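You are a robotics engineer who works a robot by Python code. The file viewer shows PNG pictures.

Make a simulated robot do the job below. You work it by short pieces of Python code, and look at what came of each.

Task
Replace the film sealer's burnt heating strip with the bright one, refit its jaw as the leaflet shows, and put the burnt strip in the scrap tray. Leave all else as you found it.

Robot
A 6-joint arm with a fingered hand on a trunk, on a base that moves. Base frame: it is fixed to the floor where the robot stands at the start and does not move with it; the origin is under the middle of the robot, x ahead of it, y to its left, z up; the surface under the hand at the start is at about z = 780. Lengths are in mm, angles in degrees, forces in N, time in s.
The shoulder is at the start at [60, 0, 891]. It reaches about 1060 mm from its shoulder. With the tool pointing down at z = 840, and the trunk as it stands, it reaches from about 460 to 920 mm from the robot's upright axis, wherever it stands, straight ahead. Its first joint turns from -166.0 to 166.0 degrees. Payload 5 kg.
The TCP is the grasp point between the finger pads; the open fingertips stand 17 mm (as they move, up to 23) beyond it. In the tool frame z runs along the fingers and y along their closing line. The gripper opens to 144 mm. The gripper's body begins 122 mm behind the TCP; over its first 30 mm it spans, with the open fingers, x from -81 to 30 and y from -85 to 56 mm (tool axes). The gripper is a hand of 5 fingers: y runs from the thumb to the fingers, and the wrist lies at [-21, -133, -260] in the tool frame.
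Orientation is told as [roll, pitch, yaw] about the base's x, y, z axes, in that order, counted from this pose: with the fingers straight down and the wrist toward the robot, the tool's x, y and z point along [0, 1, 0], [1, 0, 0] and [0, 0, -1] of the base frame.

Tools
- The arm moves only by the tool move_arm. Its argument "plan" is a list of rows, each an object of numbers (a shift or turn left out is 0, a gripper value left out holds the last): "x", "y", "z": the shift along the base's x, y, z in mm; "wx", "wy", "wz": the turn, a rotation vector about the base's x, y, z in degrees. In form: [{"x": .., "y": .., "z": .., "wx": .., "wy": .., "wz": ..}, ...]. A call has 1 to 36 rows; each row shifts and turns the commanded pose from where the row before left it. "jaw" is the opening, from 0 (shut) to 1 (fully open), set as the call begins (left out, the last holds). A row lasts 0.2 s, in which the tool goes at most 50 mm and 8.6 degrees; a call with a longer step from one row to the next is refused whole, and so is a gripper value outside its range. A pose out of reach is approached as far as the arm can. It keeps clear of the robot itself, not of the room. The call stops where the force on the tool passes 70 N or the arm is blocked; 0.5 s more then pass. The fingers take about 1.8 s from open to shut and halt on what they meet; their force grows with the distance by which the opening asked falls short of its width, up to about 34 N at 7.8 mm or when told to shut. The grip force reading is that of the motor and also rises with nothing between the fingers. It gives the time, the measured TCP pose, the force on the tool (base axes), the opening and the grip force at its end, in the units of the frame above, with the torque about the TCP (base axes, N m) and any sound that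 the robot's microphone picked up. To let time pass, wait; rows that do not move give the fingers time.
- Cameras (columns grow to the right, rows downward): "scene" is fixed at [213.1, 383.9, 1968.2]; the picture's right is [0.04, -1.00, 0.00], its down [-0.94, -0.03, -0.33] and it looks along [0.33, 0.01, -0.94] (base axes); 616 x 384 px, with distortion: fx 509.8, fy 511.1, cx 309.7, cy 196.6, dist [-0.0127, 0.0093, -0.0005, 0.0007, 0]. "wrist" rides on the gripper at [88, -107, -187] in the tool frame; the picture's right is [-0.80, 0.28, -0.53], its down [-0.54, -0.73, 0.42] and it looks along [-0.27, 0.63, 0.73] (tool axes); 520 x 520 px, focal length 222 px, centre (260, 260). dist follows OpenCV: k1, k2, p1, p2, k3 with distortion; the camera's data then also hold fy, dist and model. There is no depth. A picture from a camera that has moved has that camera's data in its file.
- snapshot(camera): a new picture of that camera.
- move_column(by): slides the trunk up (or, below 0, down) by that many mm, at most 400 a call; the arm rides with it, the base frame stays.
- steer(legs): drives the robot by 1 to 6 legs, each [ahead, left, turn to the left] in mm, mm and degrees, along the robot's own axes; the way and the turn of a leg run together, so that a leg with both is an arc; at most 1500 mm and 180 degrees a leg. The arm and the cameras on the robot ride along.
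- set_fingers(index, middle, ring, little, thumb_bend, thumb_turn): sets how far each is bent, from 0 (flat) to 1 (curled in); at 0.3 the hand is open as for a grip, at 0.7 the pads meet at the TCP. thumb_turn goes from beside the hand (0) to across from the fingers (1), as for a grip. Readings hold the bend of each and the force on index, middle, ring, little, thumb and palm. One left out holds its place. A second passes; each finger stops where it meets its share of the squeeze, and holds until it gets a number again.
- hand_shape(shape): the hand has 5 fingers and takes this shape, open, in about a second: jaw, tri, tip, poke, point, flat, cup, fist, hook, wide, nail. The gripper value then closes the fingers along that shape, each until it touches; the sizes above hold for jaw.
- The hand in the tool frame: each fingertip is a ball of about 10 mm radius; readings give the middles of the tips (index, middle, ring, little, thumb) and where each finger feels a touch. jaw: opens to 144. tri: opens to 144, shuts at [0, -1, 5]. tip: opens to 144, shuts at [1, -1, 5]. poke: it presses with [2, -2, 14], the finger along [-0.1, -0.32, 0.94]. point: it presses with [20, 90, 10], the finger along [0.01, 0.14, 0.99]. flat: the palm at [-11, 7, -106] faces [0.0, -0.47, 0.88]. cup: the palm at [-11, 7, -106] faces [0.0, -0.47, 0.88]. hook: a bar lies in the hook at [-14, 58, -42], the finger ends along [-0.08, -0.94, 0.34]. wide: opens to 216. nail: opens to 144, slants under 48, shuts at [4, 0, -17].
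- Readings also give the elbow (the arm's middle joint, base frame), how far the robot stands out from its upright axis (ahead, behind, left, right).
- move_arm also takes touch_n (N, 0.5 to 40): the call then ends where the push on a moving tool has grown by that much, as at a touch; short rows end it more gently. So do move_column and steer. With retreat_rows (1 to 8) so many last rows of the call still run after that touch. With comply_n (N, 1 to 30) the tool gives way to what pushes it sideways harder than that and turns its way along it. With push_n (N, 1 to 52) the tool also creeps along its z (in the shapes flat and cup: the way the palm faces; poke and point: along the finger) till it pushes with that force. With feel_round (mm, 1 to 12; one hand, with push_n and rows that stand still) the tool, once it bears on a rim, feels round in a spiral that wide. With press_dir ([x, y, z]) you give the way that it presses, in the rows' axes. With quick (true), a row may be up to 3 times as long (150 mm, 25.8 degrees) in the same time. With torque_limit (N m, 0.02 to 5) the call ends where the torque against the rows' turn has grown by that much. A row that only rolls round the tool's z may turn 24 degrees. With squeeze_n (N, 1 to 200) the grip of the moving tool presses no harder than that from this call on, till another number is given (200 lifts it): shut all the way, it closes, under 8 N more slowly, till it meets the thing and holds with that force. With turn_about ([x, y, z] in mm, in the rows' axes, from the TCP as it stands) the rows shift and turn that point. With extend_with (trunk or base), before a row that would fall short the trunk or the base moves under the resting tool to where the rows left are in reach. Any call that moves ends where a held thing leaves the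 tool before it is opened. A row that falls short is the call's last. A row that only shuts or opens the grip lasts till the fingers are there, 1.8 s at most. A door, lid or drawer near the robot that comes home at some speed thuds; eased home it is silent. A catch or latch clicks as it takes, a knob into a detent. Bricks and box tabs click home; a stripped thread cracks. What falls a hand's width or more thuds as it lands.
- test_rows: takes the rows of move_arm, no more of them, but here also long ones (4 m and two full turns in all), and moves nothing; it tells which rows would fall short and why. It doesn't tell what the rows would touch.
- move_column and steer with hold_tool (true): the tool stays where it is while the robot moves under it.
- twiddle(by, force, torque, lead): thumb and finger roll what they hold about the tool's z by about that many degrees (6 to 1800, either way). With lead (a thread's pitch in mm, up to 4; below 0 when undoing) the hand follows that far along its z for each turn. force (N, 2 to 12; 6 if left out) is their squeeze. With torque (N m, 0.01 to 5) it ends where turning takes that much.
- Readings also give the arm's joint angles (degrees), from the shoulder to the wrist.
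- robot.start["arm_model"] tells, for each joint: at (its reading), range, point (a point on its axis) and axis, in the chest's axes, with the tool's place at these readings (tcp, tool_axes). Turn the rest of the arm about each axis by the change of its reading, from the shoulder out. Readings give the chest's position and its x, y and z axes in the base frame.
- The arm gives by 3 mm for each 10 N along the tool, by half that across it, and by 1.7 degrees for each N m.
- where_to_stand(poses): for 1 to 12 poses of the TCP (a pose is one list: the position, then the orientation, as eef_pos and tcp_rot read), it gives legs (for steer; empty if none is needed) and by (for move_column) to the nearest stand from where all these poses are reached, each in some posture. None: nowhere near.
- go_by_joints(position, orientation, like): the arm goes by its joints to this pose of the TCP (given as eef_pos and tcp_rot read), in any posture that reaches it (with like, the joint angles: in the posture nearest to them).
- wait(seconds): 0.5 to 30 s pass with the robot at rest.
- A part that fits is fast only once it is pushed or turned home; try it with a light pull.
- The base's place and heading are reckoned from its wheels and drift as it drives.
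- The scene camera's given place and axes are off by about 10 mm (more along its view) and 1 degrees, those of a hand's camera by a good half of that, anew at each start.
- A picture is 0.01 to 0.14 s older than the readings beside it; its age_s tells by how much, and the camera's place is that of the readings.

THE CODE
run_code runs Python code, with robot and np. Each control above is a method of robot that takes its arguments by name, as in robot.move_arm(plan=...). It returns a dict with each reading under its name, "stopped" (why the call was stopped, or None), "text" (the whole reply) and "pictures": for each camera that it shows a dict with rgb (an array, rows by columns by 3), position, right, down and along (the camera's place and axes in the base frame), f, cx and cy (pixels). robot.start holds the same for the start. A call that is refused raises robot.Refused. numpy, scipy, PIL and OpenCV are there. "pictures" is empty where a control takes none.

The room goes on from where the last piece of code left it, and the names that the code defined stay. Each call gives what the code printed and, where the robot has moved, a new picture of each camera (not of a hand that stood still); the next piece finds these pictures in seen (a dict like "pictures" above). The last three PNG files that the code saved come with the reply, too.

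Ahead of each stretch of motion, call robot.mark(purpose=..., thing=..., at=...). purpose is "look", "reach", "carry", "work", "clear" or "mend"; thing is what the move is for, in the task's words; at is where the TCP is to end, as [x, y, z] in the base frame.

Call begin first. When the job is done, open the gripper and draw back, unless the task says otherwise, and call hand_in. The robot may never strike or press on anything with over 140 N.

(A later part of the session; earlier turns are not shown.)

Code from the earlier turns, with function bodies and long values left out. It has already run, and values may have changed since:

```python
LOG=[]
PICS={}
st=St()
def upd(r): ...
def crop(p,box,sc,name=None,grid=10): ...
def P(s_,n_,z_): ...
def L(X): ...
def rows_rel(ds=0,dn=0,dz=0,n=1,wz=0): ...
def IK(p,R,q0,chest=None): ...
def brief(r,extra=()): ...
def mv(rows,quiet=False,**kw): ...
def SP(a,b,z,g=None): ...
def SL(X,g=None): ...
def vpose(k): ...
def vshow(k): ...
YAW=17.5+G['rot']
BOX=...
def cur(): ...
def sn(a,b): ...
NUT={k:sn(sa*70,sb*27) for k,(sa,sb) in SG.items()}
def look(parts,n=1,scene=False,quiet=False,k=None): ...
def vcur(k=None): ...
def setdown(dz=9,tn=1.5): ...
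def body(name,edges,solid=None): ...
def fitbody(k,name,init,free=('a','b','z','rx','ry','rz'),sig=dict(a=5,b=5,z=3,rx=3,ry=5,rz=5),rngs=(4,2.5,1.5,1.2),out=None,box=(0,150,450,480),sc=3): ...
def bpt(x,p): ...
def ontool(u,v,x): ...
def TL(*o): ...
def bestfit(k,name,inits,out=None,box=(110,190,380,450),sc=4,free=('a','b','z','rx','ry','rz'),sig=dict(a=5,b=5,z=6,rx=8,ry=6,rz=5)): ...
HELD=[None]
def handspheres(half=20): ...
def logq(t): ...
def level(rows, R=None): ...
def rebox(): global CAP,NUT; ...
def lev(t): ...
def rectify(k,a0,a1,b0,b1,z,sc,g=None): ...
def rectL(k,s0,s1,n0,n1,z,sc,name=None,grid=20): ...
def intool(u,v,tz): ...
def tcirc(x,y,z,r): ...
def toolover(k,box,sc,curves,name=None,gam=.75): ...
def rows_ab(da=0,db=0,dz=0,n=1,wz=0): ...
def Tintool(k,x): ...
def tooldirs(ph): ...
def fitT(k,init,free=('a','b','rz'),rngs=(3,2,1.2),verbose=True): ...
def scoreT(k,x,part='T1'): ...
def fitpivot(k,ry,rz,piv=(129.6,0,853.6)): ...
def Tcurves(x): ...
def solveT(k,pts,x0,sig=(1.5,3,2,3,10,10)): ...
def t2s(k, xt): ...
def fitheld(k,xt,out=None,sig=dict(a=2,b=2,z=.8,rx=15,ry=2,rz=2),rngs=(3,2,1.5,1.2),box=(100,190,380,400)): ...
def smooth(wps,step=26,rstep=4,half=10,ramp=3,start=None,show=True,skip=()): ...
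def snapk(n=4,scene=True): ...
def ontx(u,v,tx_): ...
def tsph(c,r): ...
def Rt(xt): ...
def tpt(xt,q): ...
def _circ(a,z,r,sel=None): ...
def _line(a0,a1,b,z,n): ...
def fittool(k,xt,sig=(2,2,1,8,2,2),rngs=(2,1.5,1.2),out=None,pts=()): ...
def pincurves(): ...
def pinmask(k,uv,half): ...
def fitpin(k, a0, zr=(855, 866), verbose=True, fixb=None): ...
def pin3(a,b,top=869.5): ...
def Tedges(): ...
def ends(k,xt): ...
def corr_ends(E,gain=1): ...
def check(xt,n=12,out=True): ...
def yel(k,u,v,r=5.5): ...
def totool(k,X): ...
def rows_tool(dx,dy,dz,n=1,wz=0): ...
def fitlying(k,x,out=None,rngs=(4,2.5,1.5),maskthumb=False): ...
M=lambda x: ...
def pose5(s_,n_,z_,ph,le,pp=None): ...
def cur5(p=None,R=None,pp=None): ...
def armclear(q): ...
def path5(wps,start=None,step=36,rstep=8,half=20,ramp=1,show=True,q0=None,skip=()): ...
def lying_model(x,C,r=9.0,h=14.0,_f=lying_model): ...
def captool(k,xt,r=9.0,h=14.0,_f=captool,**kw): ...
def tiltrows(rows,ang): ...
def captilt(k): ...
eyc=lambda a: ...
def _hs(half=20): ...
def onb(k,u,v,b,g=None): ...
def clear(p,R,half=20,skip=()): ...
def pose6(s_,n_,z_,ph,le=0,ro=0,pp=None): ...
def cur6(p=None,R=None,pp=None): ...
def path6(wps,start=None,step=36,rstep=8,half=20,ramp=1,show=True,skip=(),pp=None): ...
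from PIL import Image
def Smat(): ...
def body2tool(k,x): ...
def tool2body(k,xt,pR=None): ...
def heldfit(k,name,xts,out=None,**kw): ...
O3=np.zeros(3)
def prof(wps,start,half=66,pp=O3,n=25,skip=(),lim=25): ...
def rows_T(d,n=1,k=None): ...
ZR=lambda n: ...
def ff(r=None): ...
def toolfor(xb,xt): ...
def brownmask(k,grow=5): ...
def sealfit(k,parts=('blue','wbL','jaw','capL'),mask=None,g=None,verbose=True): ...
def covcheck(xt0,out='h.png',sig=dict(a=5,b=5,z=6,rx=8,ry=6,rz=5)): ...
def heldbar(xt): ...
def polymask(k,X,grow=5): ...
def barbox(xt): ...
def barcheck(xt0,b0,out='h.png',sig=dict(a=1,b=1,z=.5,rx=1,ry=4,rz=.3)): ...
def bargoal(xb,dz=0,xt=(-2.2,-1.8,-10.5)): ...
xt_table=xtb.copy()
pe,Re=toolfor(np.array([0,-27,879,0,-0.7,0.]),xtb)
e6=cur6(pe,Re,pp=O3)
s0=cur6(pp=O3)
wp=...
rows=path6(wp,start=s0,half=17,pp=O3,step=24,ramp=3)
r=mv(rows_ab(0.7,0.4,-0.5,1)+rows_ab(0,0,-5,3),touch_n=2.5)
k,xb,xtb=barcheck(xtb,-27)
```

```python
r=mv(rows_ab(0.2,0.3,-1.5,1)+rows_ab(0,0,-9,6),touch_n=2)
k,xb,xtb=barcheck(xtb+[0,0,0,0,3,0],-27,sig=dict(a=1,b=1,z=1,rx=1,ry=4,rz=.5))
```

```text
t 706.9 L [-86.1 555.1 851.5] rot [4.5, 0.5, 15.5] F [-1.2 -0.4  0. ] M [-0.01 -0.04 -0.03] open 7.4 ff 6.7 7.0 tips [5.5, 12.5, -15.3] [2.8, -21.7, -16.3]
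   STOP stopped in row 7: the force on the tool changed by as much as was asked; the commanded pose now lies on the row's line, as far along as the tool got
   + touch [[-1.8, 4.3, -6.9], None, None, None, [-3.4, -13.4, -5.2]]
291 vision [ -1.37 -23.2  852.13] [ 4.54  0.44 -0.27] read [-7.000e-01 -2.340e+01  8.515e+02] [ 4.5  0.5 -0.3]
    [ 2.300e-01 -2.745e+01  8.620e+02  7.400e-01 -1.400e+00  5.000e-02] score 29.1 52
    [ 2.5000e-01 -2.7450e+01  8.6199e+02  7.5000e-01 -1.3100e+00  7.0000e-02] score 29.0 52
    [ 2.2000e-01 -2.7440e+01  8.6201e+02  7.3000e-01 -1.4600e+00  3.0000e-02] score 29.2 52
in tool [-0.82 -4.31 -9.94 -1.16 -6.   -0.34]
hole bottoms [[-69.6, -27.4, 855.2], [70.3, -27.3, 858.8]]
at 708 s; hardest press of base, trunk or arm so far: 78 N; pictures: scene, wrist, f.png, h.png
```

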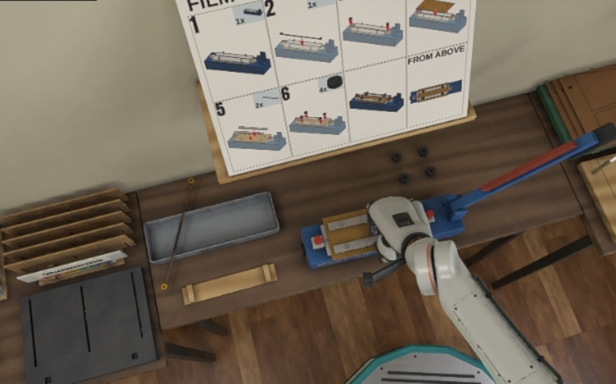

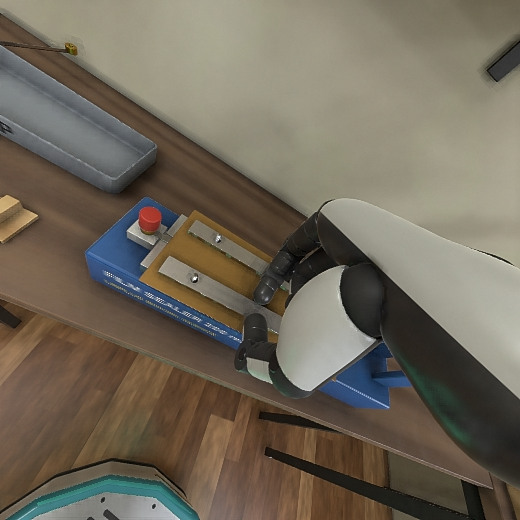

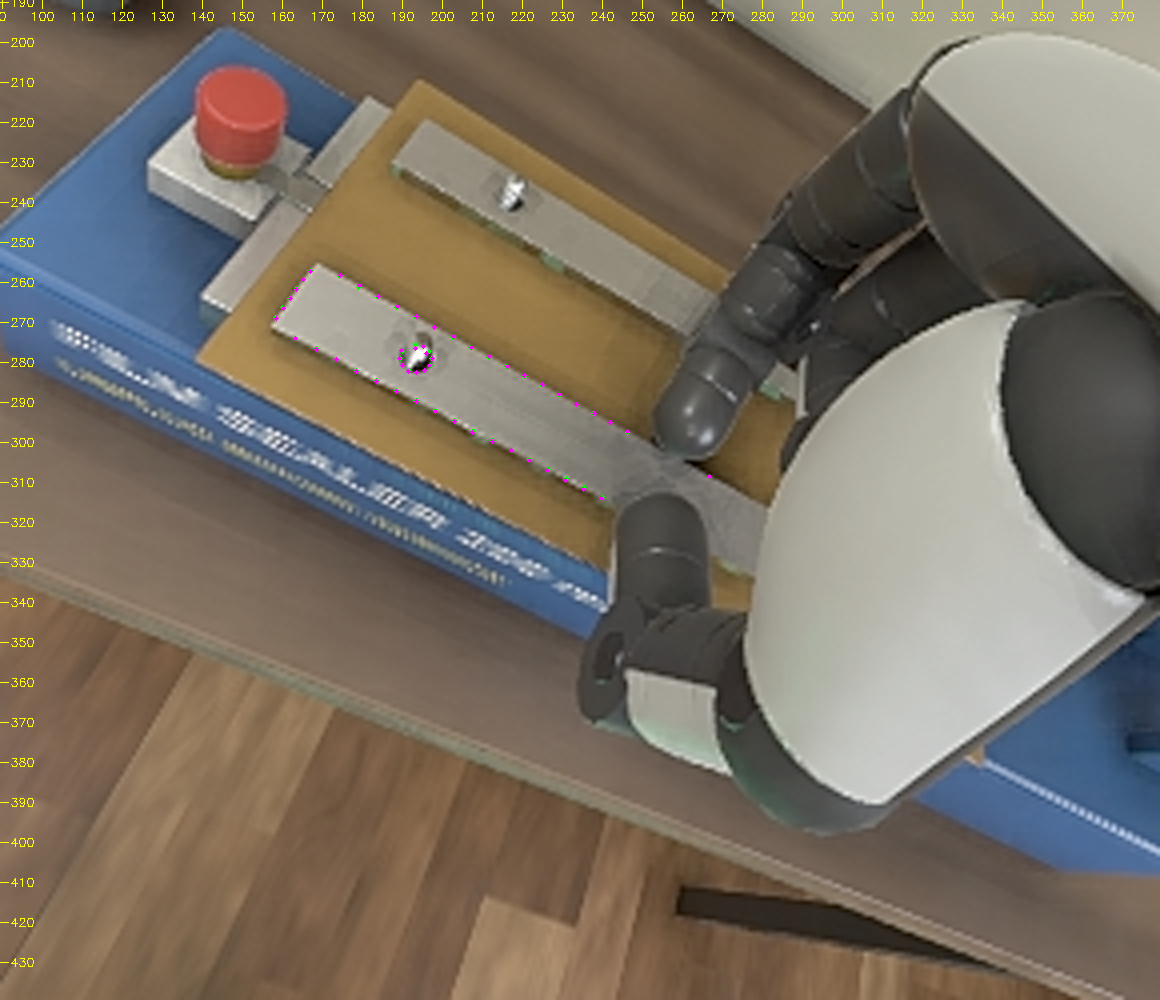

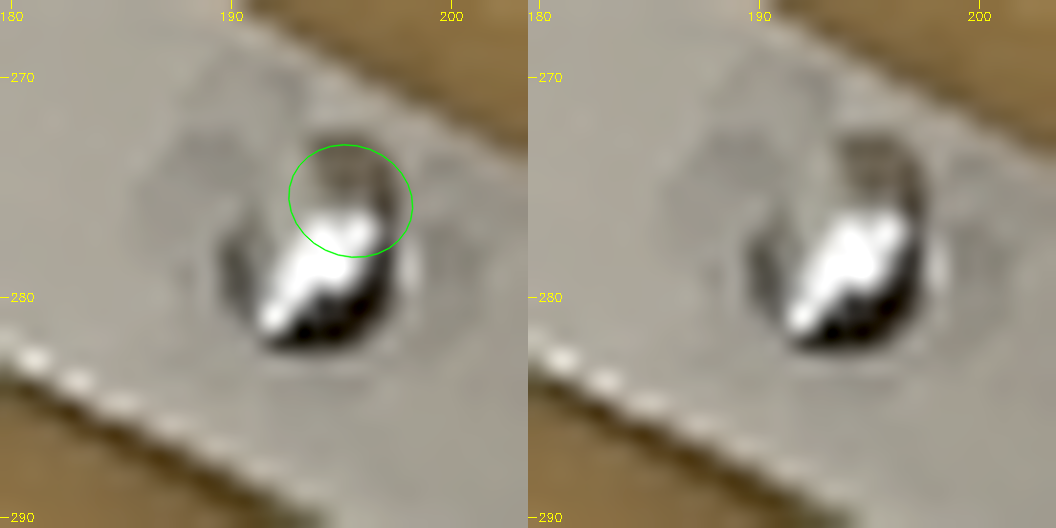

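```python
robot.mark(purpose='clear',thing='near bar',at=list(map(float,SP(10,0,895))))
r=mv(ZR(3),jaw=0.16);HELD[0]=None
print(NUT)
LL=[r for r in LOG if r.get('shape')=='tip' and r['t']<380]
print(len(LL))
for r in LL[-48:]:
    print('t',r['t'],'L',L(r['eef_pos']).round(1),'ph',round((r['tcp_rot'][2]-YAW+180)%360-180,1),'F',L(r.get('mean force',r['wrist_force'])).round(1),'Mz',r['moment'][2],'op',r['opening'],'ff',[r['finger forces'][i] for i in(0,4)],'tch',[r['touch'][i] for i in(0,4)] if 'touch' in r else None,'STOP' if r['stopped'] else '',r.get('heard',''))
```

```text
t 710.2 L [-85.8 555.2 851.8] rot [4.5, 0.4, 15.5] F [-0.4  0.1 -0.5] M [ 0.02  0.02 -0.02] open 23.7 ff 0.1 0.0 tips [4.2, 21.8, -16.3] [3.4, -23.1, -17.8]
{'NL': array([-155.47524097,  553.58499382]), 'FL': array([-153.84093217,  607.56025699]), 'NR': array([-15.53937349, 549.34789691]), 'FR': array([-13.90506468, 603.32316008])}
102
t 208.4 L [111.6 751.7 797.9] ph -29.5 F [ 0.1 -0.2  0.2] Mz 0.0 op 35.9 ff [0.0, 0.1] tch None  
t 211.7 L [-15.4 546.6 893.8] ph -108.2 F [0.2 0.6 0. ] Mz -0.03 op 36.0 ff [0.1, 0.0] tch None  
t 212.5 L [-13.5 545.4 877.3] ph -108.1 F [-0.2 -0.6  0. ] Mz 0.02 op 36.0 ff [0.0, 0.0] tch None  
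t 217.5 L [-13.2 544.6 878. ] ph 94.1 F [-0.9 -1.3  2.6] Mz -0.04 op 17.7 ff [20.2, 19.3] tch [[2.6, 10.1, 6.2], [-0.4, -10.0, 5.1]]  
t 221.8 L [-13.8 543.3 878.5] ph -108.4 F [-0.6 -0.3  0.5] Mz -0.03 op 30.0 ff [0.0, 0.1] tch None  
t 226.3 L [-13.7 545.2 878.4] ph 94.2 F [-1.4 -2.   0.7] Mz -0.04 op 16.7 ff [12.7, 12.0] tch [[2.6, 10.6, 5.8], [0.1, -10.9, 4.2]]  
t 230.5 L [-13.7 544.6 878. ] ph -108.0 F [0.2 0.7 0. ] Mz 0.02 op 32.9 ff [0.0, 0.0] tch None  
t 235.4 L [-13.3 544.1 878.9] ph 94.4 F [-1.1  0.5 -2.3] Mz 0.02 op 18.5 ff [12.3, 11.1] tch [[1.2, 12.4, 5.3], [1.4, -9.9, 3.8]]  
t 239.7 L [-13.4 542.9 880. ] ph -107.5 F [-0.2 -0.3  0.6] Mz 0.04 op 32.4 ff [0.0, 0.0] tch None  
t 243.6 L [-13.7 545.1 878.6] ph 94.2 F [-1.2 -3.8  1.5] Mz 0.01 op 20.2 ff [14.0, 11.9] tch [[1.2, 9.8, 5.0], [1.8, -10.9, 3.2]]  
t 248.2 L [-14.  546.  878.2] ph -108.0 F [0.4 0.5 0.4] Mz -0.02 op 32.1 ff [0.0, 0.1] tch None  
t 252.1 L [-12.3 544.5 877.8] ph 94.7 F [ 0.9 -4.2  2.5] Mz 0.03 op 17.4 ff [12.7, 12.5] tch [[1.0, 10.7, 5.3], [1.1, -10.0, 3.5]]  
t 256.7 L [-13.6 543.  878.1] ph -107.8 F [ 0.7 -0.  -0.5] Mz 0.0 op 31.2 ff [0.0, 0.0] tch None  
t 261.2 L [-13.6 546.2 879.9] ph 94.6 F [-1.1 -3.  -0.2] Mz -0.04 op 19.1 ff [11.7, 10.2] tch [[0.4, 10.8, 4.6], [2.4, -11.3, 4.7]]  
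t 265.4 L [-13.3 545.2 879.9] ph -107.5 F [-0.3 -0.3  0.4] Mz -0.04 op 33.5 ff [0.0, 0.0] tch None  
t 270.2 L [-14.2 545.4 881. ] ph 94.2 F [-3.1  1.2  1.2] Mz 0.01 op 17.3 ff [13.0, 10.5] tch [[2.2, 11.3, 6.3], [0.1, -10.6, 4.6]]  
t 274.5 L [-14.7 543.8 880.2] ph -108.0 F [-0.2 -0.6 -0.5] Mz -0.01 op 30.7 ff [0.0, 0.1] tch None  
t 278.8 L [-14.8 544.1 880.1] ph 94.2 F [-2.1  0.1 -0.2] Mz 0.01 op 17.7 ff [13.3, 11.3] tch [[-0.4, 11.2, 5.8], [1.8, -11.1, 4.1]]  
t 280.2 L [-13.5 544.1 896.2] ph 93.8 F [-0.4 -0.2 -0.8] Mz 0.0 op 17.7 ff [12.3, 12.4] tch [[-0.5, 11.2, 5.8], [2.3, -11.1, 3.1]]  
t 284.3 L [111.7 698.1 804.2] ph -29.5 F [-0.1  0.3 -0.2] Mz 0.0 op 17.1 ff [11.6, 11.6] tch [[1.2, 9.5, 5.0], [1.2, -12.3, 4.1]]  
t 285.8 L [112.2 698.9 798.2] ph -29.5 F [-0.2  1.  -0.2] Mz 0.0 op 17.2 ff [12.3, 12.0] tch [[0.8, 8.7, 5.4], [0.5, -12.0, 4.3]] STOP 
t 287.3 L [112.  698.9 798.1] ph -29.5 F [-0.  -0.1  0.5] Mz 0.01 op 39.2 ff [0.4, 0.0] tch [[4.1, 33.3, 18.1], None]  
t 290.4 L [-156.9  597.8  892.3] ph -89.2 F [-0.9  0.1  0.6] Mz 0.01 op 34.5 ff [0.0, 0.0] tch None  
t 291.2 L [-153.5  597.4  878.5] ph -89.0 F [-0.3  0.3  1.5] Mz -0.01 op 34.5 ff [0.1, 0.0] tch None  
t 296.3 L [-154.7  597.6  878.7] ph 71.9 F [-2.2 -1.3  2.9] Mz -0.02 op 18.9 ff [20.6, 20.1] tch [[1.1, 11.0, 4.6], [1.8, -12.2, 5.6]]  
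t 300.1 L [-154.8  597.2  878.3] ph -89.2 F [-0.3  1.  -0.5] Mz 0.0 op 33.4 ff [0.0, 0.0] tch None  
t 304.2 L [-152.9  597.3  878.7] ph 72.2 F [-2.   3.5  0.5] Mz 0.01 op 15.9 ff [15.0, 11.5] tch [[0.9, 10.8, 6.3], [-1.1, -11.3, 3.9]]  
t 308.0 L [-153.7  597.3  878.6] ph -88.9 F [-0.5  0.2  1. ] Mz 0.02 op 34.6 ff [0.0, 0.0] tch None  
t 312.4 L [-153.3  597.1  879.4] ph 71.9 F [-1.9 -0.3 -1.6] Mz 0.0 op 20.3 ff [12.5, 10.1] tch [[-0.7, 11.2, 5.0], [2.1, -10.7, 4.5]]  
t 316.3 L [-153.5  597.   879.1] ph -89.0 F [-0.  -0.1  0. ] Mz -0.02 op 31.4 ff [0.1, 0.0] tch None  
t 320.3 L [-153.   596.7  879.6] ph 72.1 F [-2.7  2.3  0.7] Mz -0.02 op 19.9 ff [13.5, 10.5] tch [[2.1, 11.1, 4.7], [0.4, -10.3, 4.7]]  
t 324.1 L [-154.3  596.1  878. ] ph -89.3 F [-0.9  0.8  0. ] Mz 0.02 op 31.9 ff [0.0, 0.1] tch None  
t 327.4 L [-155.9  599.6  878.7] ph 72.1 F [-2.9 -0.5  0.2] Mz -0.04 op 16.0 ff [13.7, 11.5] tch [[0.6, 9.4, 6.1], [0.9, -12.1, 4.3]]  
t 331.3 L [-153.9  599.2  879.6] ph -88.7 F [-0.6  0.1 -0.3] Mz 0.03 op 33.9 ff [0.1, 0.1] tch None  
t 335.5 L [-154.9  596.7  880.6] ph 72.0 F [-2.7  0.7 -0.4] Mz -0.03 op 18.5 ff [11.9, 10.1] tch [[-1.7, 11.1, 5.7], [-0.1, -11.6, 4.9]]  
t 339.2 L [-153.8  596.7  880.5] ph -89.4 F [-0.2 -0.2  0.6] Mz 0.0 op 30.5 ff [0.0, 0.0] tch None  
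t 343.3 L [-154.2  596.9  880.2] ph 72.2 F [ 0.2  2.8 -0.2] Mz -0.03 op 15.7 ff [13.1, 12.3] tch [[0.7, 11.5, 5.4], [-0.6, -10.9, 4.5]]  
t 347.1 L [-153.7  598.4  879.6] ph -88.9 F [ 0.2 -0.3  0.1] Mz -0.03 op 30.6 ff [0.1, 0.1] tch None  
t 351.2 L [-154.3  595.   880.6] ph 72.3 F [-3.4  4.6  0.3] Mz -0.02 op 18.9 ff [13.1, 10.6] tch [[-0.9, 11.0, 6.3], [2.4, -11.6, 3.5]]  
t 356.2 L [-155.9  598.8  879.7] ph -89.1 F [-0.3  0.2  0.1] Mz 0.0 op 30.9 ff [0.0, 0.1] tch None  
t 359.6 L [-152.7  596.6  880.1] ph 72.4 F [-2.2  4.3  0. ] Mz 0.0 op 17.3 ff [15.1, 11.1] tch [[1.5, 11.9, 6.3], [-1.4, -9.7, 3.9]]  
t 364.4 L [-153.7  596.6  879.9] ph -88.8 F [-0.4 -0.3  0.8] Mz -0.02 op 32.1 ff [0.0, 0.0] tch None  
t 367.8 L [-153.1  597.9  882. ] ph 71.9 F [-1.3  1.1  0.1] Mz 0.0 op 17.1 ff [13.7, 11.5] tch [[0.8, 11.2, 4.2], [0.0, -9.7, 4.0]]  
t 369.1 L [-153.2  595.1  895.5] ph 71.9 F [0.1 0.7 0.1] Mz 0.01 op 16.2 ff [12.2, 12.1] tch [[1.4, 11.7, 6.6], [1.0, -10.8, 3.9]]  
t 372.7 L [ 41.8 754.4 803.9] ph -29.7 F [-0.8  1.3  0.1] Mz 0.01 op 15.7 ff [12.5, 12.5] tch [[1.4, 11.1, 6.4], [1.8, -11.4, 4.7]]  
t 374.1 L [ 40.6 755.  797.7] ph -29.6 F [0.8 0.3 0.4] Mz -0.01 op 16.3 ff [12.4, 12.3] tch [[1.5, 10.3, 5.3], [0.6, -10.5, 3.8]] STOP 
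t 375.6 L [ 40.7 755.  797.6] ph -29.6 F [ 0.  -0.3  0.7] Mz -0.01 op 37.0 ff [0.7, 0.0] tch [[4.6, 32.1, 17.7], None]  
t 377.7 L [-80.2 604.8 914. ] ph -0.1 F [-0.4  0.4 -1.1] Mz 0.02 op 33.3 ff [0.0, 0.1] tch None
at 710 s; hardest press of base, trunk or arm so far: 78 N; pictures: scene, wrist
```

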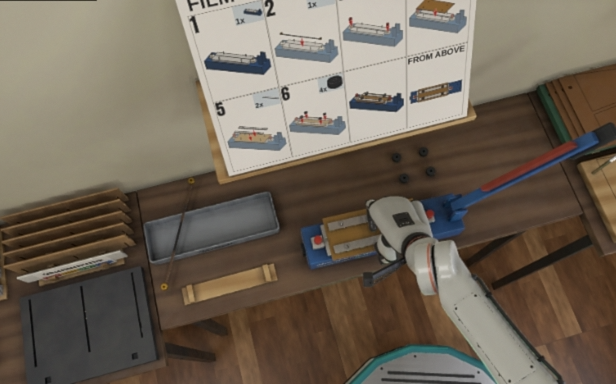

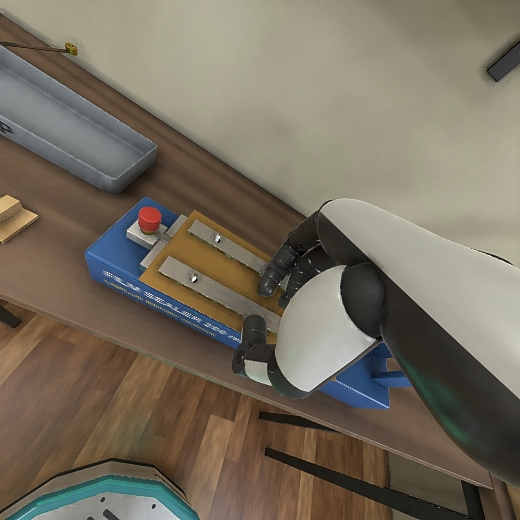

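```python
for r in LL[:22]:
    print('t',r['t'],'L',L(r['eef_pos']).round(1),'ph',round((r['tcp_rot'][2]-YAW+180)%360-180,1),'F',L(r.get('mean force',r['wrist_force'])).round(1),'Mz',r['moment'][2],'op',r['opening'],'ff',[r['finger forces'][i] for i in(0,4)],r['stopped'] or '',r.get('heard',''))
```

```text
t 0.9 L [-223.3  479.9 1037.5] ph -17.7 F [0.  0.4 0.1] Mz -0.01 op 140.1 ff [0.0, 0.0]  
t 3.0 L [-152.5  508.2  977.7] ph -7.6 F [-0.6  0.4  0.5] Mz 0.01 op 39.8 ff [0.1, 0.0]  
t 4.3 L [-153.4  536.5  897.9] ph -0.4 F [-0.5  0.6  0.7] Mz 0.0 op 38.6 ff [0.0, 0.1]  
t 5.2 L [-156.   546.3  883. ] ph -0.4 F [-0.2  0.1  1.5] Mz -0.03 op 28.8 ff [0.0, 0.5]  
t 5.7 L [-156.   546.4  881.9] ph -0.4 F [-0.3  0.  -0.4] Mz 0.06 op 30.7 ff [0.1, 0.0]  
t 7.4 L [-154.9  544.6  872.7] ph 0.1 F [ 0.9 -0.3  0.7] Mz -0.05 op 30.6 ff [0.2, 0.0] stopped in row 6: the force on the tool changed by as much as was asked; the commanded pose now lies on the row's line, as far along as the tool got 
t 7.8 L [-154.1  545.7  875.4] ph 0.1 F [-0.3 -0.1 -1. ] Mz -0.01 op 30.6 ff [0.0, 0.0]  
t 41.4 L [-157.5  536.5  876.2] ph -129.2 F [0.4 0.2 5.4] Mz -0.01 op 28.3 ff [0.1, 19.3] the arm was blocked (hand on something outside); the commanded pose is now the measured one 
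t 43.1 L [-153.   543.9  878.1] ph -99.9 F [-0.1 -0.1  0.4] Mz -0.02 op 36.1 ff [0.0, 0.0]  
t 44.6 L [-152.8  543.3  878.2] ph -100.1 F [ 0.5 -0.1  0. ] Mz 0.03 op 21.1 ff [4.9, 4.3]  
t 48.5 L [-153.6  542.8  878.7] ph 79.6 F [-0.6 -1.3  2.2] Mz -0.02 op 19.6 ff [12.0, 11.7]  
t 52.7 L [-153.9  542.5  878.2] ph -100.1 F [ 0.7  0.7 -0.6] Mz -0.02 op 32.0 ff [0.0, 0.1]  
t 57.4 L [-154.1  544.   879.2] ph 80.0 F [0.8 0.2 0.3] Mz 0.02 op 17.8 ff [11.9, 12.5]  
t 61.4 L [-154.8  544.6  878.2] ph -100.3 F [-0.1  0.  -0.6] Mz -0.02 op 31.3 ff [0.0, 0.1]  
t 66.2 L [-155.2  543.4  879.8] ph 79.8 F [-0.3 -1.9 -1.8] Mz -0.01 op 17.0 ff [11.1, 11.1]  
t 70.3 L [-154.3  545.2  879.7] ph -100.2 F [ 0.2 -0.3 -0.6] Mz 0.03 op 30.5 ff [0.0, 0.1]  
t 74.6 L [-153.9  543.4  882.4] ph 79.9 F [-0.8  1.   0. ] Mz -0.02 op 16.7 ff [12.6, 11.6]  
t 75.8 L [-153.8  543.5  882.6] ph 79.7 F [-1.2  1.5 -1.4] Mz -0.01 op 16.6 ff [12.7, 12.2] stopped in row 3: the force on the tool changed by as much as was asked; the commanded pose now lies on the row's line, as far along as the tool got 
t 79.9 L [-153.6  543.7  878.6] ph -100.0 F [ 0.1  0.6 -0.2] Mz -0.01 op 31.8 ff [0.1, 0.1]  
t 84.5 L [-155.6  544.2  878.1] ph 79.9 F [ 2.7  0.6 -3.9] Mz -0.03 op 16.7 ff [11.7, 12.6]  
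t 89.3 L [-156.1  544.1  878.5] ph -100.3 F [-0.2  0.2  0. ] Mz -0.02 op 30.5 ff [0.0, 0.0]  
t 93.6 L [-155.2  544.1  878.6] ph 79.9 F [-0.3 -0.2 -4.3] Mz -0.04 op 14.0 ff [12.9, 12.7]  
at 710 s; hardest press of base, trunk or arm so far: 78 N; pictures: none, as the robot has not moved
```

```python
c_=np.array([sn(a_,b_) for a_ in(-100.3,100.3) for b_ in(-36,-18)]);BOX['barN']=(c_[:,0].min(),c_[:,0].max(),c_[:,1].min(),c_[:,1].max(),855,860.7)
sh=st.r['shape'];st.r['shape']='tip'
def sweep(c,phs,z=881,keys=('shelf','brack','arm-shelf','lever','posts','capL','capR')):
    out=[];q0=np.array(st.r['joint angles'],float)
    for sg in(1,-1):
        q=q0.copy()
        for ph in np.arange(0,125,2)*sg:
            p,R=pose6(c[0],c[1],z,ph,pp=O3);q,cost=IK(p,R,q);m={**clear(p,R,26),**armclear(q)}
            if ph in phs: out.append((ph,{k_:round(m[k_]) for k_ in keys if m[k_]<35},q.round().astype(int).tolist()))
    for o in sorted(out,key=lambda o:o[0]): print('  ',*o)
for nm,c,phs in (('oldFL',(-154,597.5),(-88,72)),('oldNR',(-13.6,544.5),(-108,94)),('oldFR',(-14,598.5),(-88,72))):
    print(nm);sweep(c,phs)
for nm in NUT:
    print(nm);sweep(NUT[nm],(-108,-104,-100,-96,84,88,90,94) if nm[0]=='N' else (-88,-84,-80,64,68,72))
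st.r['shape']=sh
print(robot.start['arm_model'])
```

```text
oldFL
   -88 {'shelf': 28, 'arm-shelf': 24, 'capL': 14} [-48, 26, 0, 77, -72, 118, 81]
   72 {'shelf': 23, 'arm-shelf': 18, 'capL': 19} [-22, 13, 0, 95, 18, 74, -104]
oldNR
   -108 {'shelf': 34, 'arm-shelf': 30, 'capR': 27} [-36, 15, 0, 92, -69, 118, 89]
   94 {'shelf': 30, 'arm-shelf': 26, 'capR': 18} [-7, 14, 0, 93, 4, 103, -144]
oldFR
   -88 {'shelf': 27, 'arm-shelf': 23, 'capR': 18} [-35, 16, 0, 91, -68, 104, 80]
   72 {'shelf': 28, 'arm-shelf': 24, 'capR': 14} [-7, 14, 0, 93, 14, 86, -120]
NL
   -108 {'shelf': 25, 'arm-shelf': 21, 'capL': 14} [-48, 26, 0, 76, -74, 134, 88]
   -104 {'shelf': 34, 'arm-shelf': 30, 'capL': 14} [-49, 25, 0, 78, -73, 130, 88]
   -100 {'capL': 15} [-49, 24, 0, 80, -72, 127, 87]
   -96 {'capL': 16} [-50, 22, 0, 82, -72, 123, 86]
   84 {'arm-shelf': 33, 'capL': 19} [-22, 11, 0, 98, 16, 82, -117]
   88 {'shelf': 29, 'arm-shelf': 24, 'capL': 20} [-22, 12, 0, 96, 14, 86, -121]
   90 {'shelf': 24, 'arm-shelf': 20, 'capL': 20} [-22, 13, 0, 95, 13, 87, -123]
   94 {'shelf': 16, 'arm-shelf': 11, 'capL': 22} [-22, 14, 0, 93, 11, 91, -127]
FL
   -88 {'shelf': 18, 'arm-shelf': 15, 'capL': 18} [-48, 27, 0, 75, -72, 119, 80]
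   -84 {'shelf': 27, 'arm-shelf': 23, 'capL': 17} [-48, 26, 0, 77, -71, 115, 79]
   -80 {'arm-shelf': 32, 'capL': 16} [-48, 24, 0, 80, -70, 111, 78]
   64 {'shelf': 30, 'arm-shelf': 26, 'capL': 29} [-22, 12, 0, 96, 19, 68, -95]
   68 {'shelf': 22, 'arm-shelf': 18, 'capL': 27} [-22, 13, 0, 94, 19, 71, -99]
   72 {'shelf': 13, 'arm-shelf': 9, 'capL': 25} [-22, 15, 0, 92, 18, 75, -104]
NR
   -108 {'shelf': 29, 'arm-shelf': 25, 'capR': 25} [-36, 16, 0, 91, -70, 119, 88]
   -104 {'arm-shelf': 34, 'capR': 24} [-36, 14, 0, 93, -69, 116, 87]
   -100 {'capR': 22} [-36, 13, 0, 94, -69, 112, 86]
   -96 {'capR': 21} [-37, 12, 0, 96, -68, 109, 85]
   84 {'capR': 20} [-6, 11, 0, 97, 9, 95, -134]
   88 {'arm-shelf': 34, 'capR': 19} [-6, 13, 0, 95, 7, 98, -138]
   90 {'shelf': 34, 'arm-shelf': 30, 'capR': 18} [-7, 13, 0, 94, 6, 99, -140]
   94 {'shelf': 25, 'arm-shelf': 21, 'capR': 17} [-7, 15, 0, 92, 4, 103, -144]
FR
   -88 {'shelf': 22, 'arm-shelf': 19, 'capR': 21} [-35, 17, 0, 90, -68, 104, 79]
   -84 {'shelf': 31, 'arm-shelf': 27, 'capR': 22} [-35, 15, 0, 92, -67, 100, 78]
   -80 {'capR': 24} [-35, 14, 0, 94, -67, 97, 77]
   64 {'arm-shelf': 33, 'capR': 15} [-7, 12, 0, 96, 17, 79, -112]
   68 {'shelf': 31, 'arm-shelf': 26, 'capR': 14} [-7, 14, 0, 94, 15, 83, -116]
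   72 {'shelf': 24, 'arm-shelf': 20, 'capR': 14} [-7, 15, 0, 92, 14, 86, -120]
{'at': [-59.52, -9.75, 0.0, 98.03, -58.3, 87.61, 38.22], 'range': [[-164.0, 164.0], [-84.0, 118.0], [0.0, 0.0], [2.0, 147.0], [-164.0, 164.0], [-164.0, 164.0], [-172.0, 172.0]], 'point': [[59.9, -0.8, -171.4], [59.9, -1.0, 0.3], [50.7, -16.6, 104.8], [49.0, -19.8, 355.5], [115.0, 92.2, 398.7], [256.4, 332.6, 407.3], [298.5, 332.7, 351.4]], 'axis': [[0.0002, 0.0011, -1.0], [-0.8618, 0.5072, 0.0004], [0.0, 0.0, 0.0], [-0.8618, 0.5072, 0.0004], [0.507, 0.8614, 0.031], [-0.1273, 0.6815, -0.7207], [0.6015, 0.0014, -0.7989]], 'slides': [False, False, False, False, False, False, False], 'tcp': [389.6, 354.3, 147.1], 'tool_axes': [[-0.0002, 1.0, 0.0016], [1.0, 0.0002, -0.0004], [-0.0004, 0.0016, -1.0]]}
at 710 s; hardest press of base, trunk or arm so far: 78 N; pictures: none, as the robot has not moved
```

```python
RNG=dict(NL=(-106,89),FL=(-85,67),NR=(-108,93),FR=(-87,71))
k=snapk(n=3,scene=False);sealfit(k,parts=('blue','wbL','capL'),mask=brownmask(k,9),verbose=False)
s0=cur6(*vpose(k),pp=O3)
rows=path6([(s0[0]+1,s0[1]+1,870,-3,-4,-.4),(-68,575,892,-8,-2,0),(-35,612,900,-16,0,0)],start=s0,half=23,pp=O3,step=32,skip=('barN','studs'))
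r=mv(rows)
robot.mark(purpose='reach',thing='first black nut',at=list(map(float,P(41,697.4,798))))
r=upd(robot.hand_shape(shape='tip'));brief(r)
k=snapk(n=5,scene=True);sealfit(k,parts=('blue','wbL','wbR','capL','capR','cov'),verbose=True);vshow(k)
for b_ in(-27,27): bestfit(k,'B',[(0,b_,860.6,0,0,0)],sig=dict(a=2,b=2,z=2,rx=1,ry=2,rz=1))
Image.fromarray(crop(PICS[k],(60,220,380,480),3)).save('w.png')
Image.fromarray(crop(PICS['S'+k],(290,130,470,280),6)).save('s.png')
```

```text
5 rows; clearance {'base': 18, 'jaw': 3, 'sheet': 3, 'barF': 2} q [-27.  -3.   0. 110. -36.  47.  26.]
t 711.7 L [-35.9 611.4 900.1] rot [0.1, -0.2, 1.9] F [-0.3  0.9  0.2] M [ 0.02 -0.01 -0.02] open 23.6 ff 0.1 0.1 tips [4.2, 21.8, -16.3] [3.4, -23.1, -17.8]
t 712.6 L [-35.7 611.7 898.1] rot [0.0, -0.3, 2.0] F [-1.1 -1.1  0.2] M [-0.   -0.01 -0.01] open 131.9 ff 0.0 0.1 tips [-0.4, 78.9, 3.8] [0.3, -80.5, 3.8]
293 n 121 mad 0.17 [-0.03  0.01  0.74 -0.01  0.04  0.07]
293 vision [ 47.35  35.88 899.45] [ -0.07  -0.35 -13.77] read [ 47.9  34.7 898.1] [  0.   -0.3 -13.8]
    [ 3.1000e-01 -2.7120e+01  8.6032e+02  4.0000e-02 -1.5700e+00  3.5000e-01] score 60.5 75
    [ 3.1000e-01  2.6170e+01  8.6047e+02 -1.5000e-01 -1.2300e+00 -2.8000e-01] score 83.0 105
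at 714 s; hardest press of base, trunk or arm so far: 78 N; pictures: scene, wrist, w.png, s.png
```

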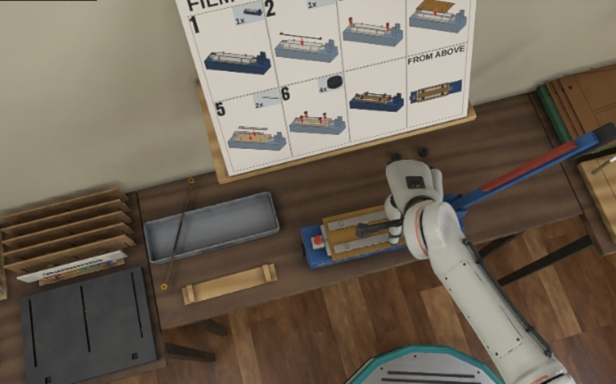

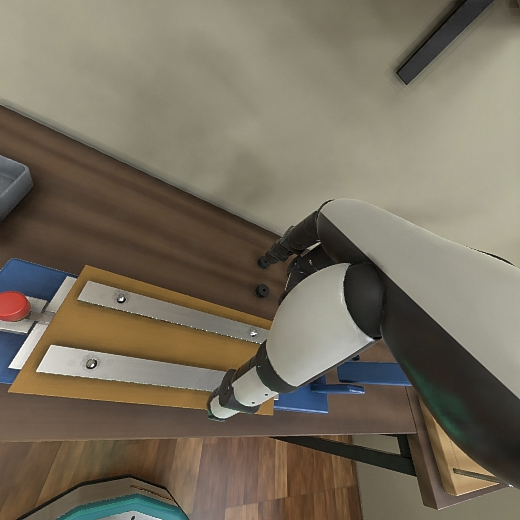

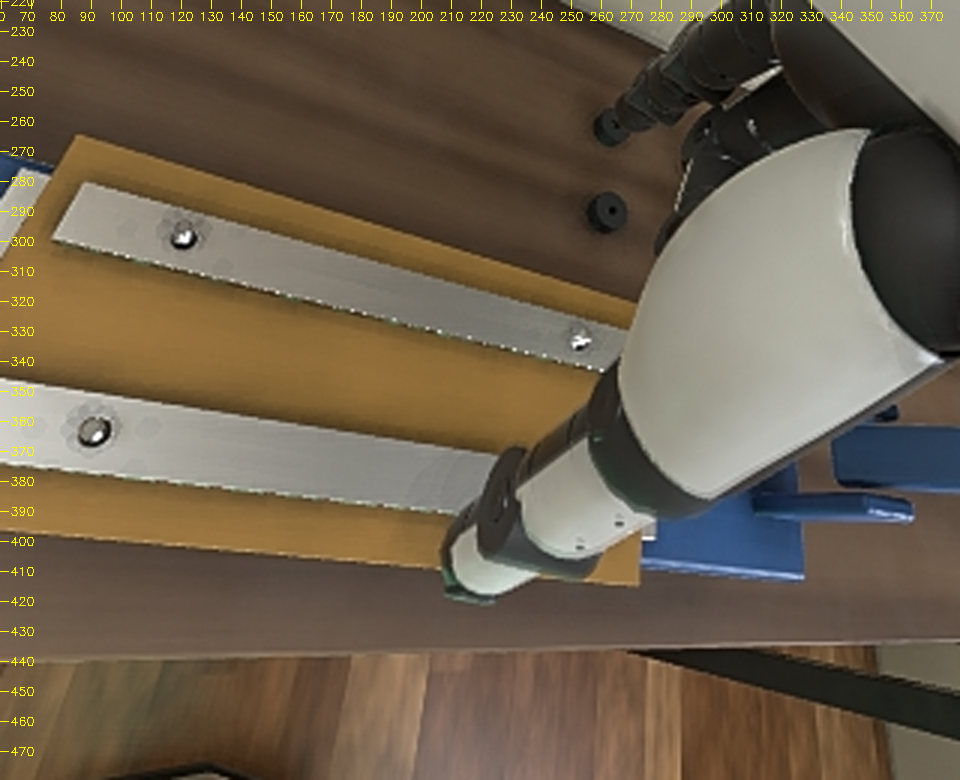

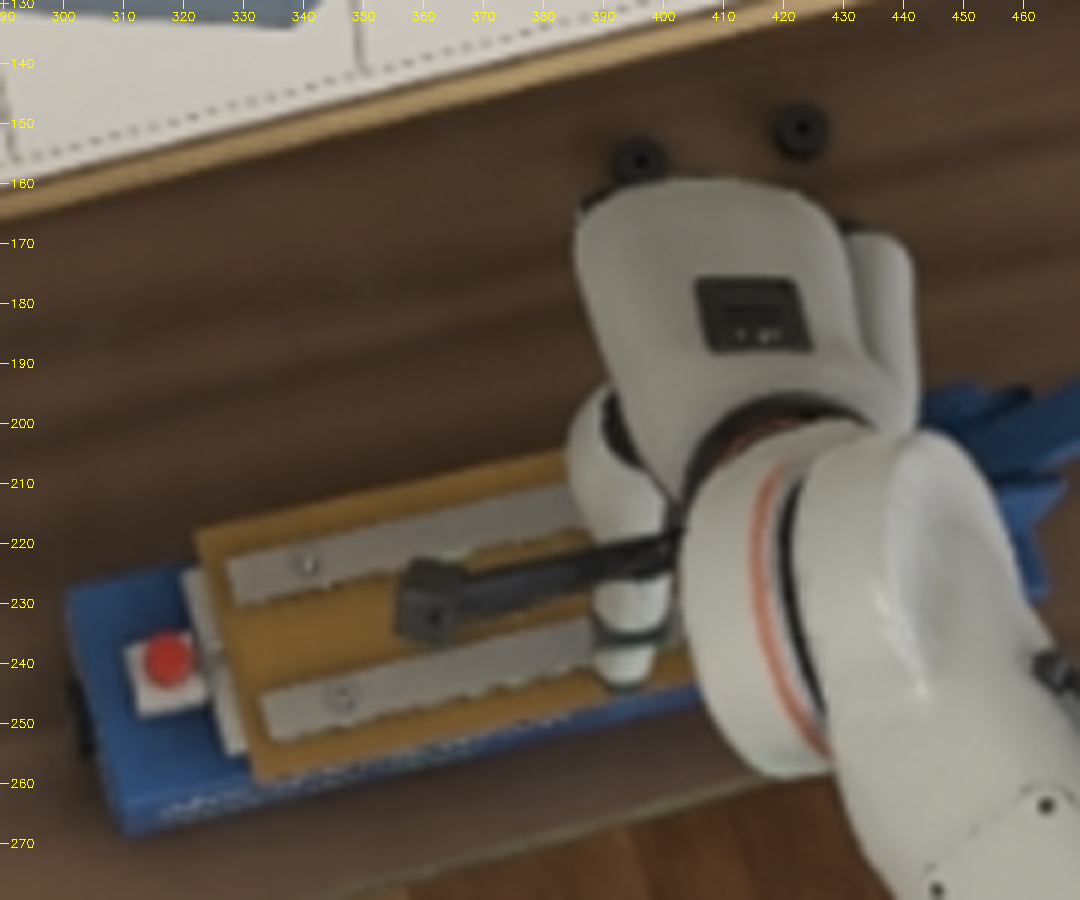

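```python
def nutfit(k,X0,out=None,zs=.3,mask=True,sig=None):
    xt0=np.r_[totool(k,X0),captilt(k)]
    xt,bt=captool(k,xt0,11.0,10.0,sig=sig or (4,4,zs,.01,.01),out=out,mask=mask)
    p,R=vpose(k);X=p+R@xt[:3];print('   nut top',L(X).round(1),'sealer',SL(X).round(1));return xt,X
xt,Xn=nutfit(k,P(41,697.4,794.5),out='c.png',mask=False)
BOX.pop('pNL',None)
s0=cur6(*vpose(k),pp=O3);ln=L(Xn)
wp=[(0,655,896,-24,0,0),(32,690,860,-30,0,0),(ln[0],ln[1],822,-30,0,0)]
prof(wp,s0,half=26,n=10)
```

```text
top [-5.1820e+01  1.0327e+02  1.0561e+02  3.5000e-01  7.0000e-02] bottom [-51.81 103.21 115.61] sd [0.27 0.32 0.3  0.01 0.01] n 63
   nut top [ 41.6 699.1 794.5] sealer [122.6 124.4 794.5]
[-36, 613, 899, -16, 0, 0] {'studs': 15, 'barF': 23} 110
[-24, 627, 899, -19, 0, 0] {'studs': 14, 'barF': 22} 108
[-13, 640, 898, -21, 0, 0] {'studs': 14, 'barF': 21} 106
[-2, 652, 896, -24, 0, 0] {'studs': 18, 'sheet': 24, 'barF': 21} 103
[8, 664, 892, -26, 0, 0] {'studs': 24, 'sheet': 21, 'barF': 23} 102
[19, 676, 882, -28, 0, 0] {'sheet': 18} 100
[27, 685, 869, -30, 0, 0] {'sheet': 19} 99
[34, 692, 856, -30, 0, 0] {'sheet': 16} 99
[38, 696, 840, -30, 0, 0] {'base': 23, 'sheet': 13} 100
[42, 699, 822, -30, 0, 0] {'base': 20, 'pFL': 20, 'sheet': 16, 'barF': 24} 101
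at 714 s; hardest press of base, trunk or arm so far: 78 N; pictures: c.png
```

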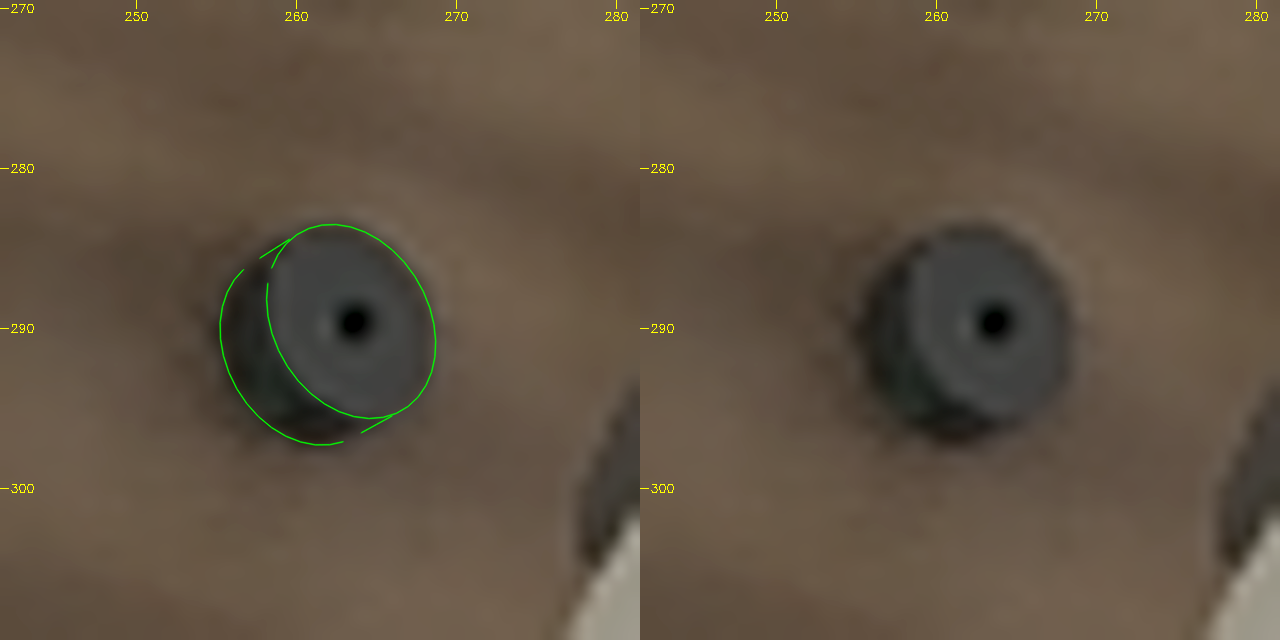

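```python
wp[-1]=(ln[0],ln[1],817,-30,0,0)
rows=path6(wp,start=s0,half=26,pp=O3,step=19)
r=mv(rows,jaw=0.22)
k=snapk(n=5,scene=False)
xt,Xn2=nutfit(k,Xn,out='c.png')
```

```text
10 rows; clearance {'base': 19, 'jaw': 23, 'studs': 14, 'table': 20, 'pFL': 17, 'sheet': 12, 'barF': 20, 'barN': 30} q [-20.  15.   0. 101. -44.  42.  44.]
t 719.0 L [ 42.3 697.2 815. ] rot [0.0, 0.1, -12.4] F [-0.1  0.3  0.1] M [-0.01 -0.04 -0.01] open 30.6 ff 0.1 0.0 tips [0.3, 25.0, 6.9] [-0.3, -28.4, 5.0]
top [ 1.360e+00 -1.900e-01  2.191e+01 -1.000e-01  1.000e-02] bottom [ 1.36 -0.17 31.91] sd [0.2  0.23 0.3  0.01 0.01] n 57
   nut top [ 41.5 698.6 794.6] sealer [122.5 123.9 794.6]
at 719 s; hardest press of base, trunk or arm so far: 78 N; pictures: scene, wrist, c.png
```

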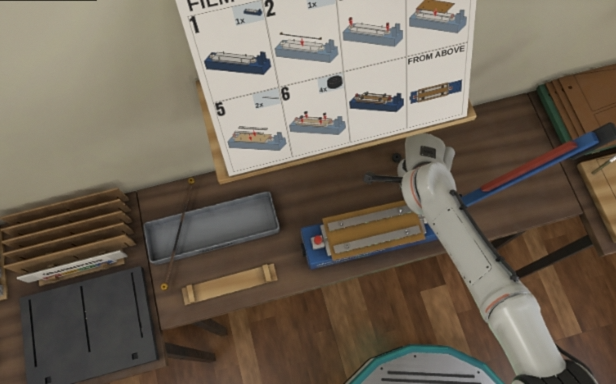

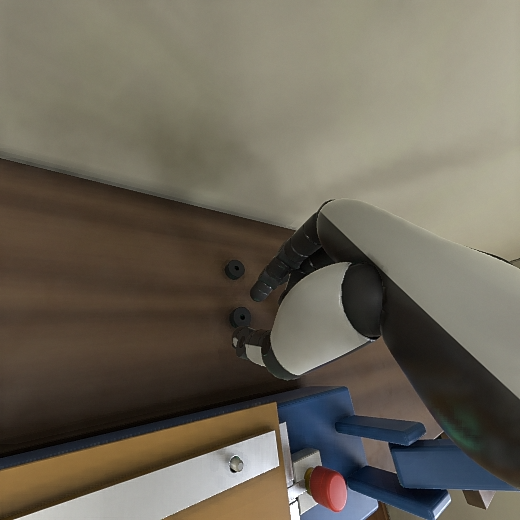

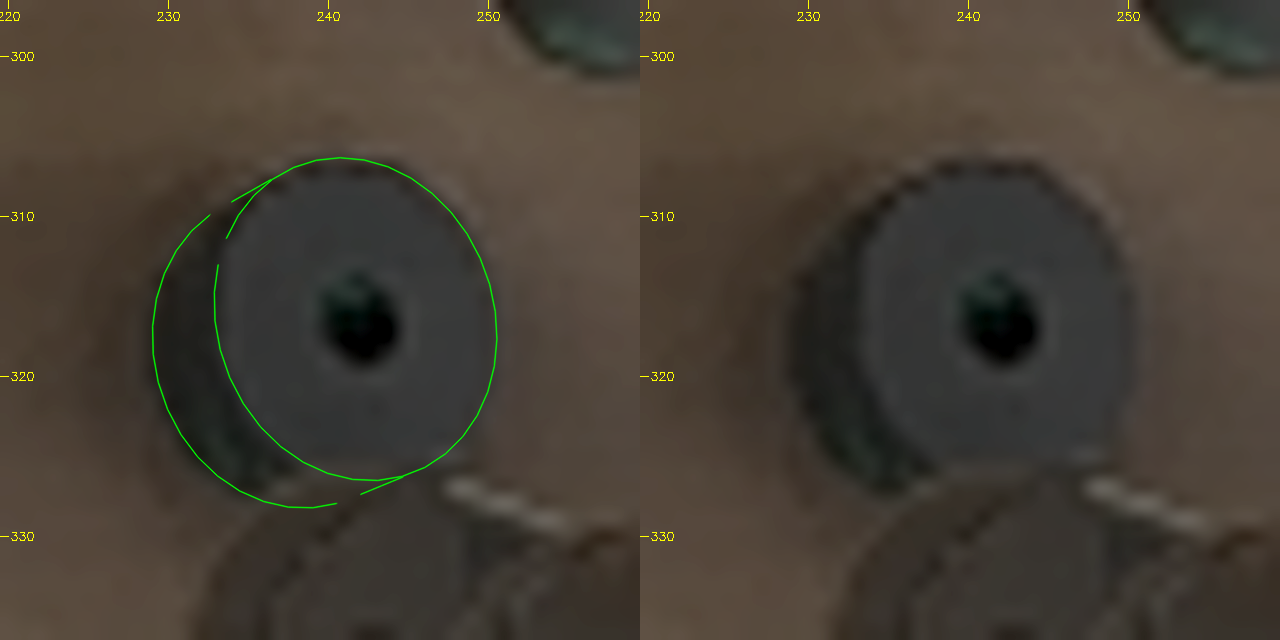

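```python
r=mv(rows_T((0.6,0,14),2)+rows_T((0,0,6.5),4),touch_n=3)
k=snapk(n=5,scene=False)
xt,Xn2=nutfit(k,Xn2,out='c.png')
```

```text
t 720.8 L [ 42.8 697.3 798.4] rot [0.0, 0.1, -12.4] F [0.1 0.3 1.3] M [0.03 0.02 0.01] open 30.6 ff 1.0 0.5 tips [0.3, 25.0, 6.9] [-0.2, -27.5, 3.8]
   + touch [[3.9, 26.9, 17.6], None, None, None, [4.5, -31.7, 18.3]]
top [ 1.69 -1.39  2.21 -0.01 -0.05] bottom [ 1.68 -1.39 12.21] sd [0.21 0.22 0.3  0.01 0.01] n 62
   nut top [ 39.5 698.3 794.7] sealer [120.5 123.6 794.7]
at 721 s; hardest press of base, trunk or arm so far: 78 N; pictures: scene, wrist, c.png
```

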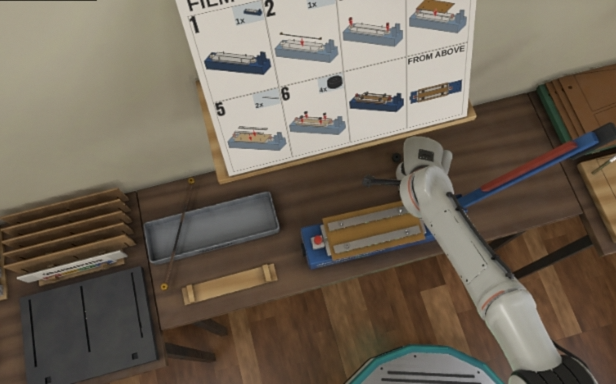

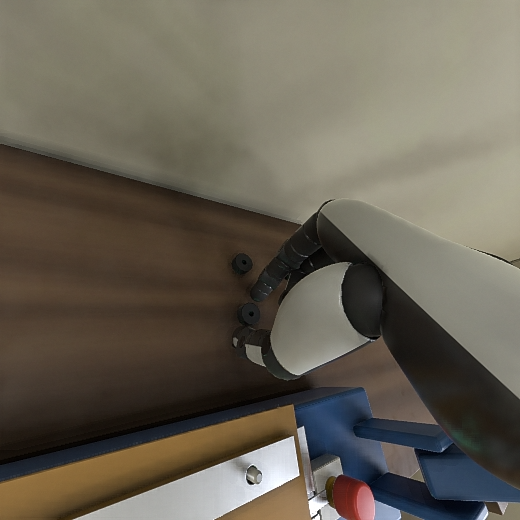

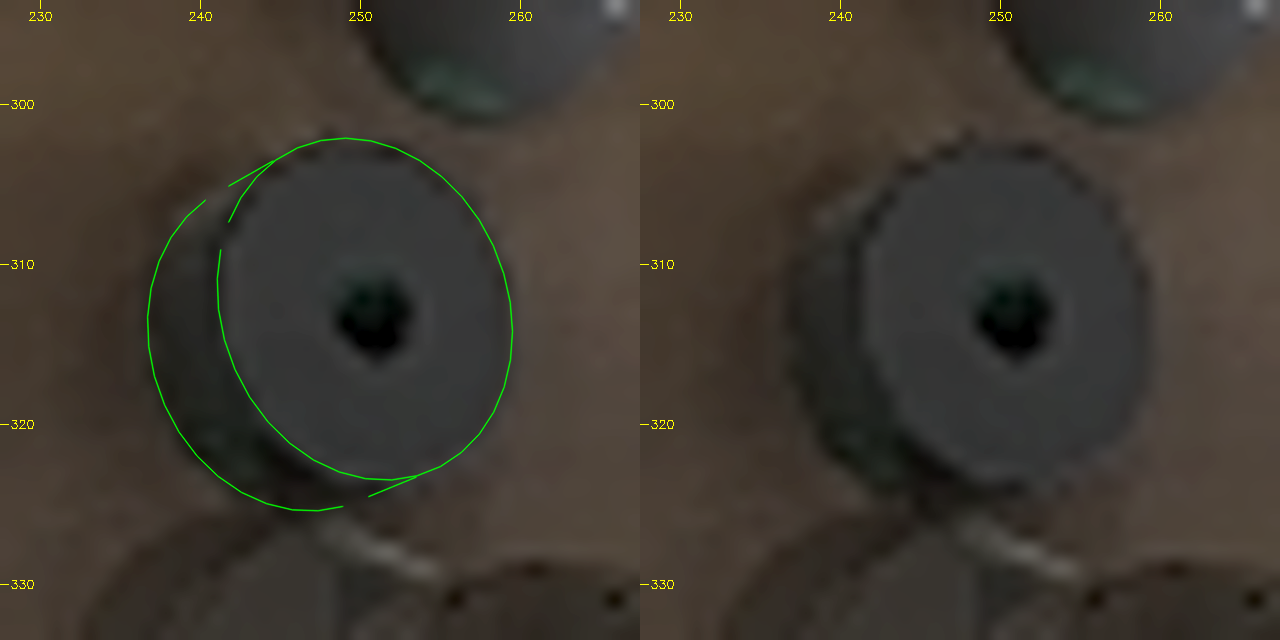

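```python
r=mv(rows_T((0.3,-0.3,0),1)+ZR(5),jaw=0,squeeze_n=6,push_n=2)
robot.mark(purpose='carry',thing='first black nut',at=list(map(float,P(*NUT['NL'],882))))
r=mv(rows_rel(0,0,8,2))
k=snapk(n=5,scene=False)
xtn,btn=captool(k,[1,-0.7,3.3,0,0],11.0,10.0,sig=(3,3,.7,3,3),out='c.png')
```

```text
t 722.5 L [ 42.7 697.4 798.9] rot [0.0, 0.0, -12.4] F [0.1 0.4 2.8] M [ 0.08 -0.02 -0.01] open 14.2 ff 9.7 6.8 tips [1.6, 19.6, 6.1] [0.2, -18.6, 4.0]
   + touch [[2.1, 14.2, 10.6], None, None, None, [0.4, -9.8, 4.7]]
t 723.4 L [ 43.1 698.9 805.4] rot [0.0, 0.1, -12.4] F [ 0.2  0.6 -0.3] M [-0.02 -0.03  0.01] open 14.2 ff 6.4 6.3 tips [1.6, 19.6, 6.1] [0.2, -18.6, 4.0]
   + touch [[0.2, 11.4, 6.7], None, None, None, [-0.2, -10.4, 5.4]]
top [ 1.06  1.62  3.15  1.79 -0.22] bottom [ 1.02  1.3  13.15] sd [0.33 0.44 0.67 2.04 1.76] n 42
at 723 s; hardest press of base, trunk or arm so far: 78 N; pictures: scene, wrist, c.png
```

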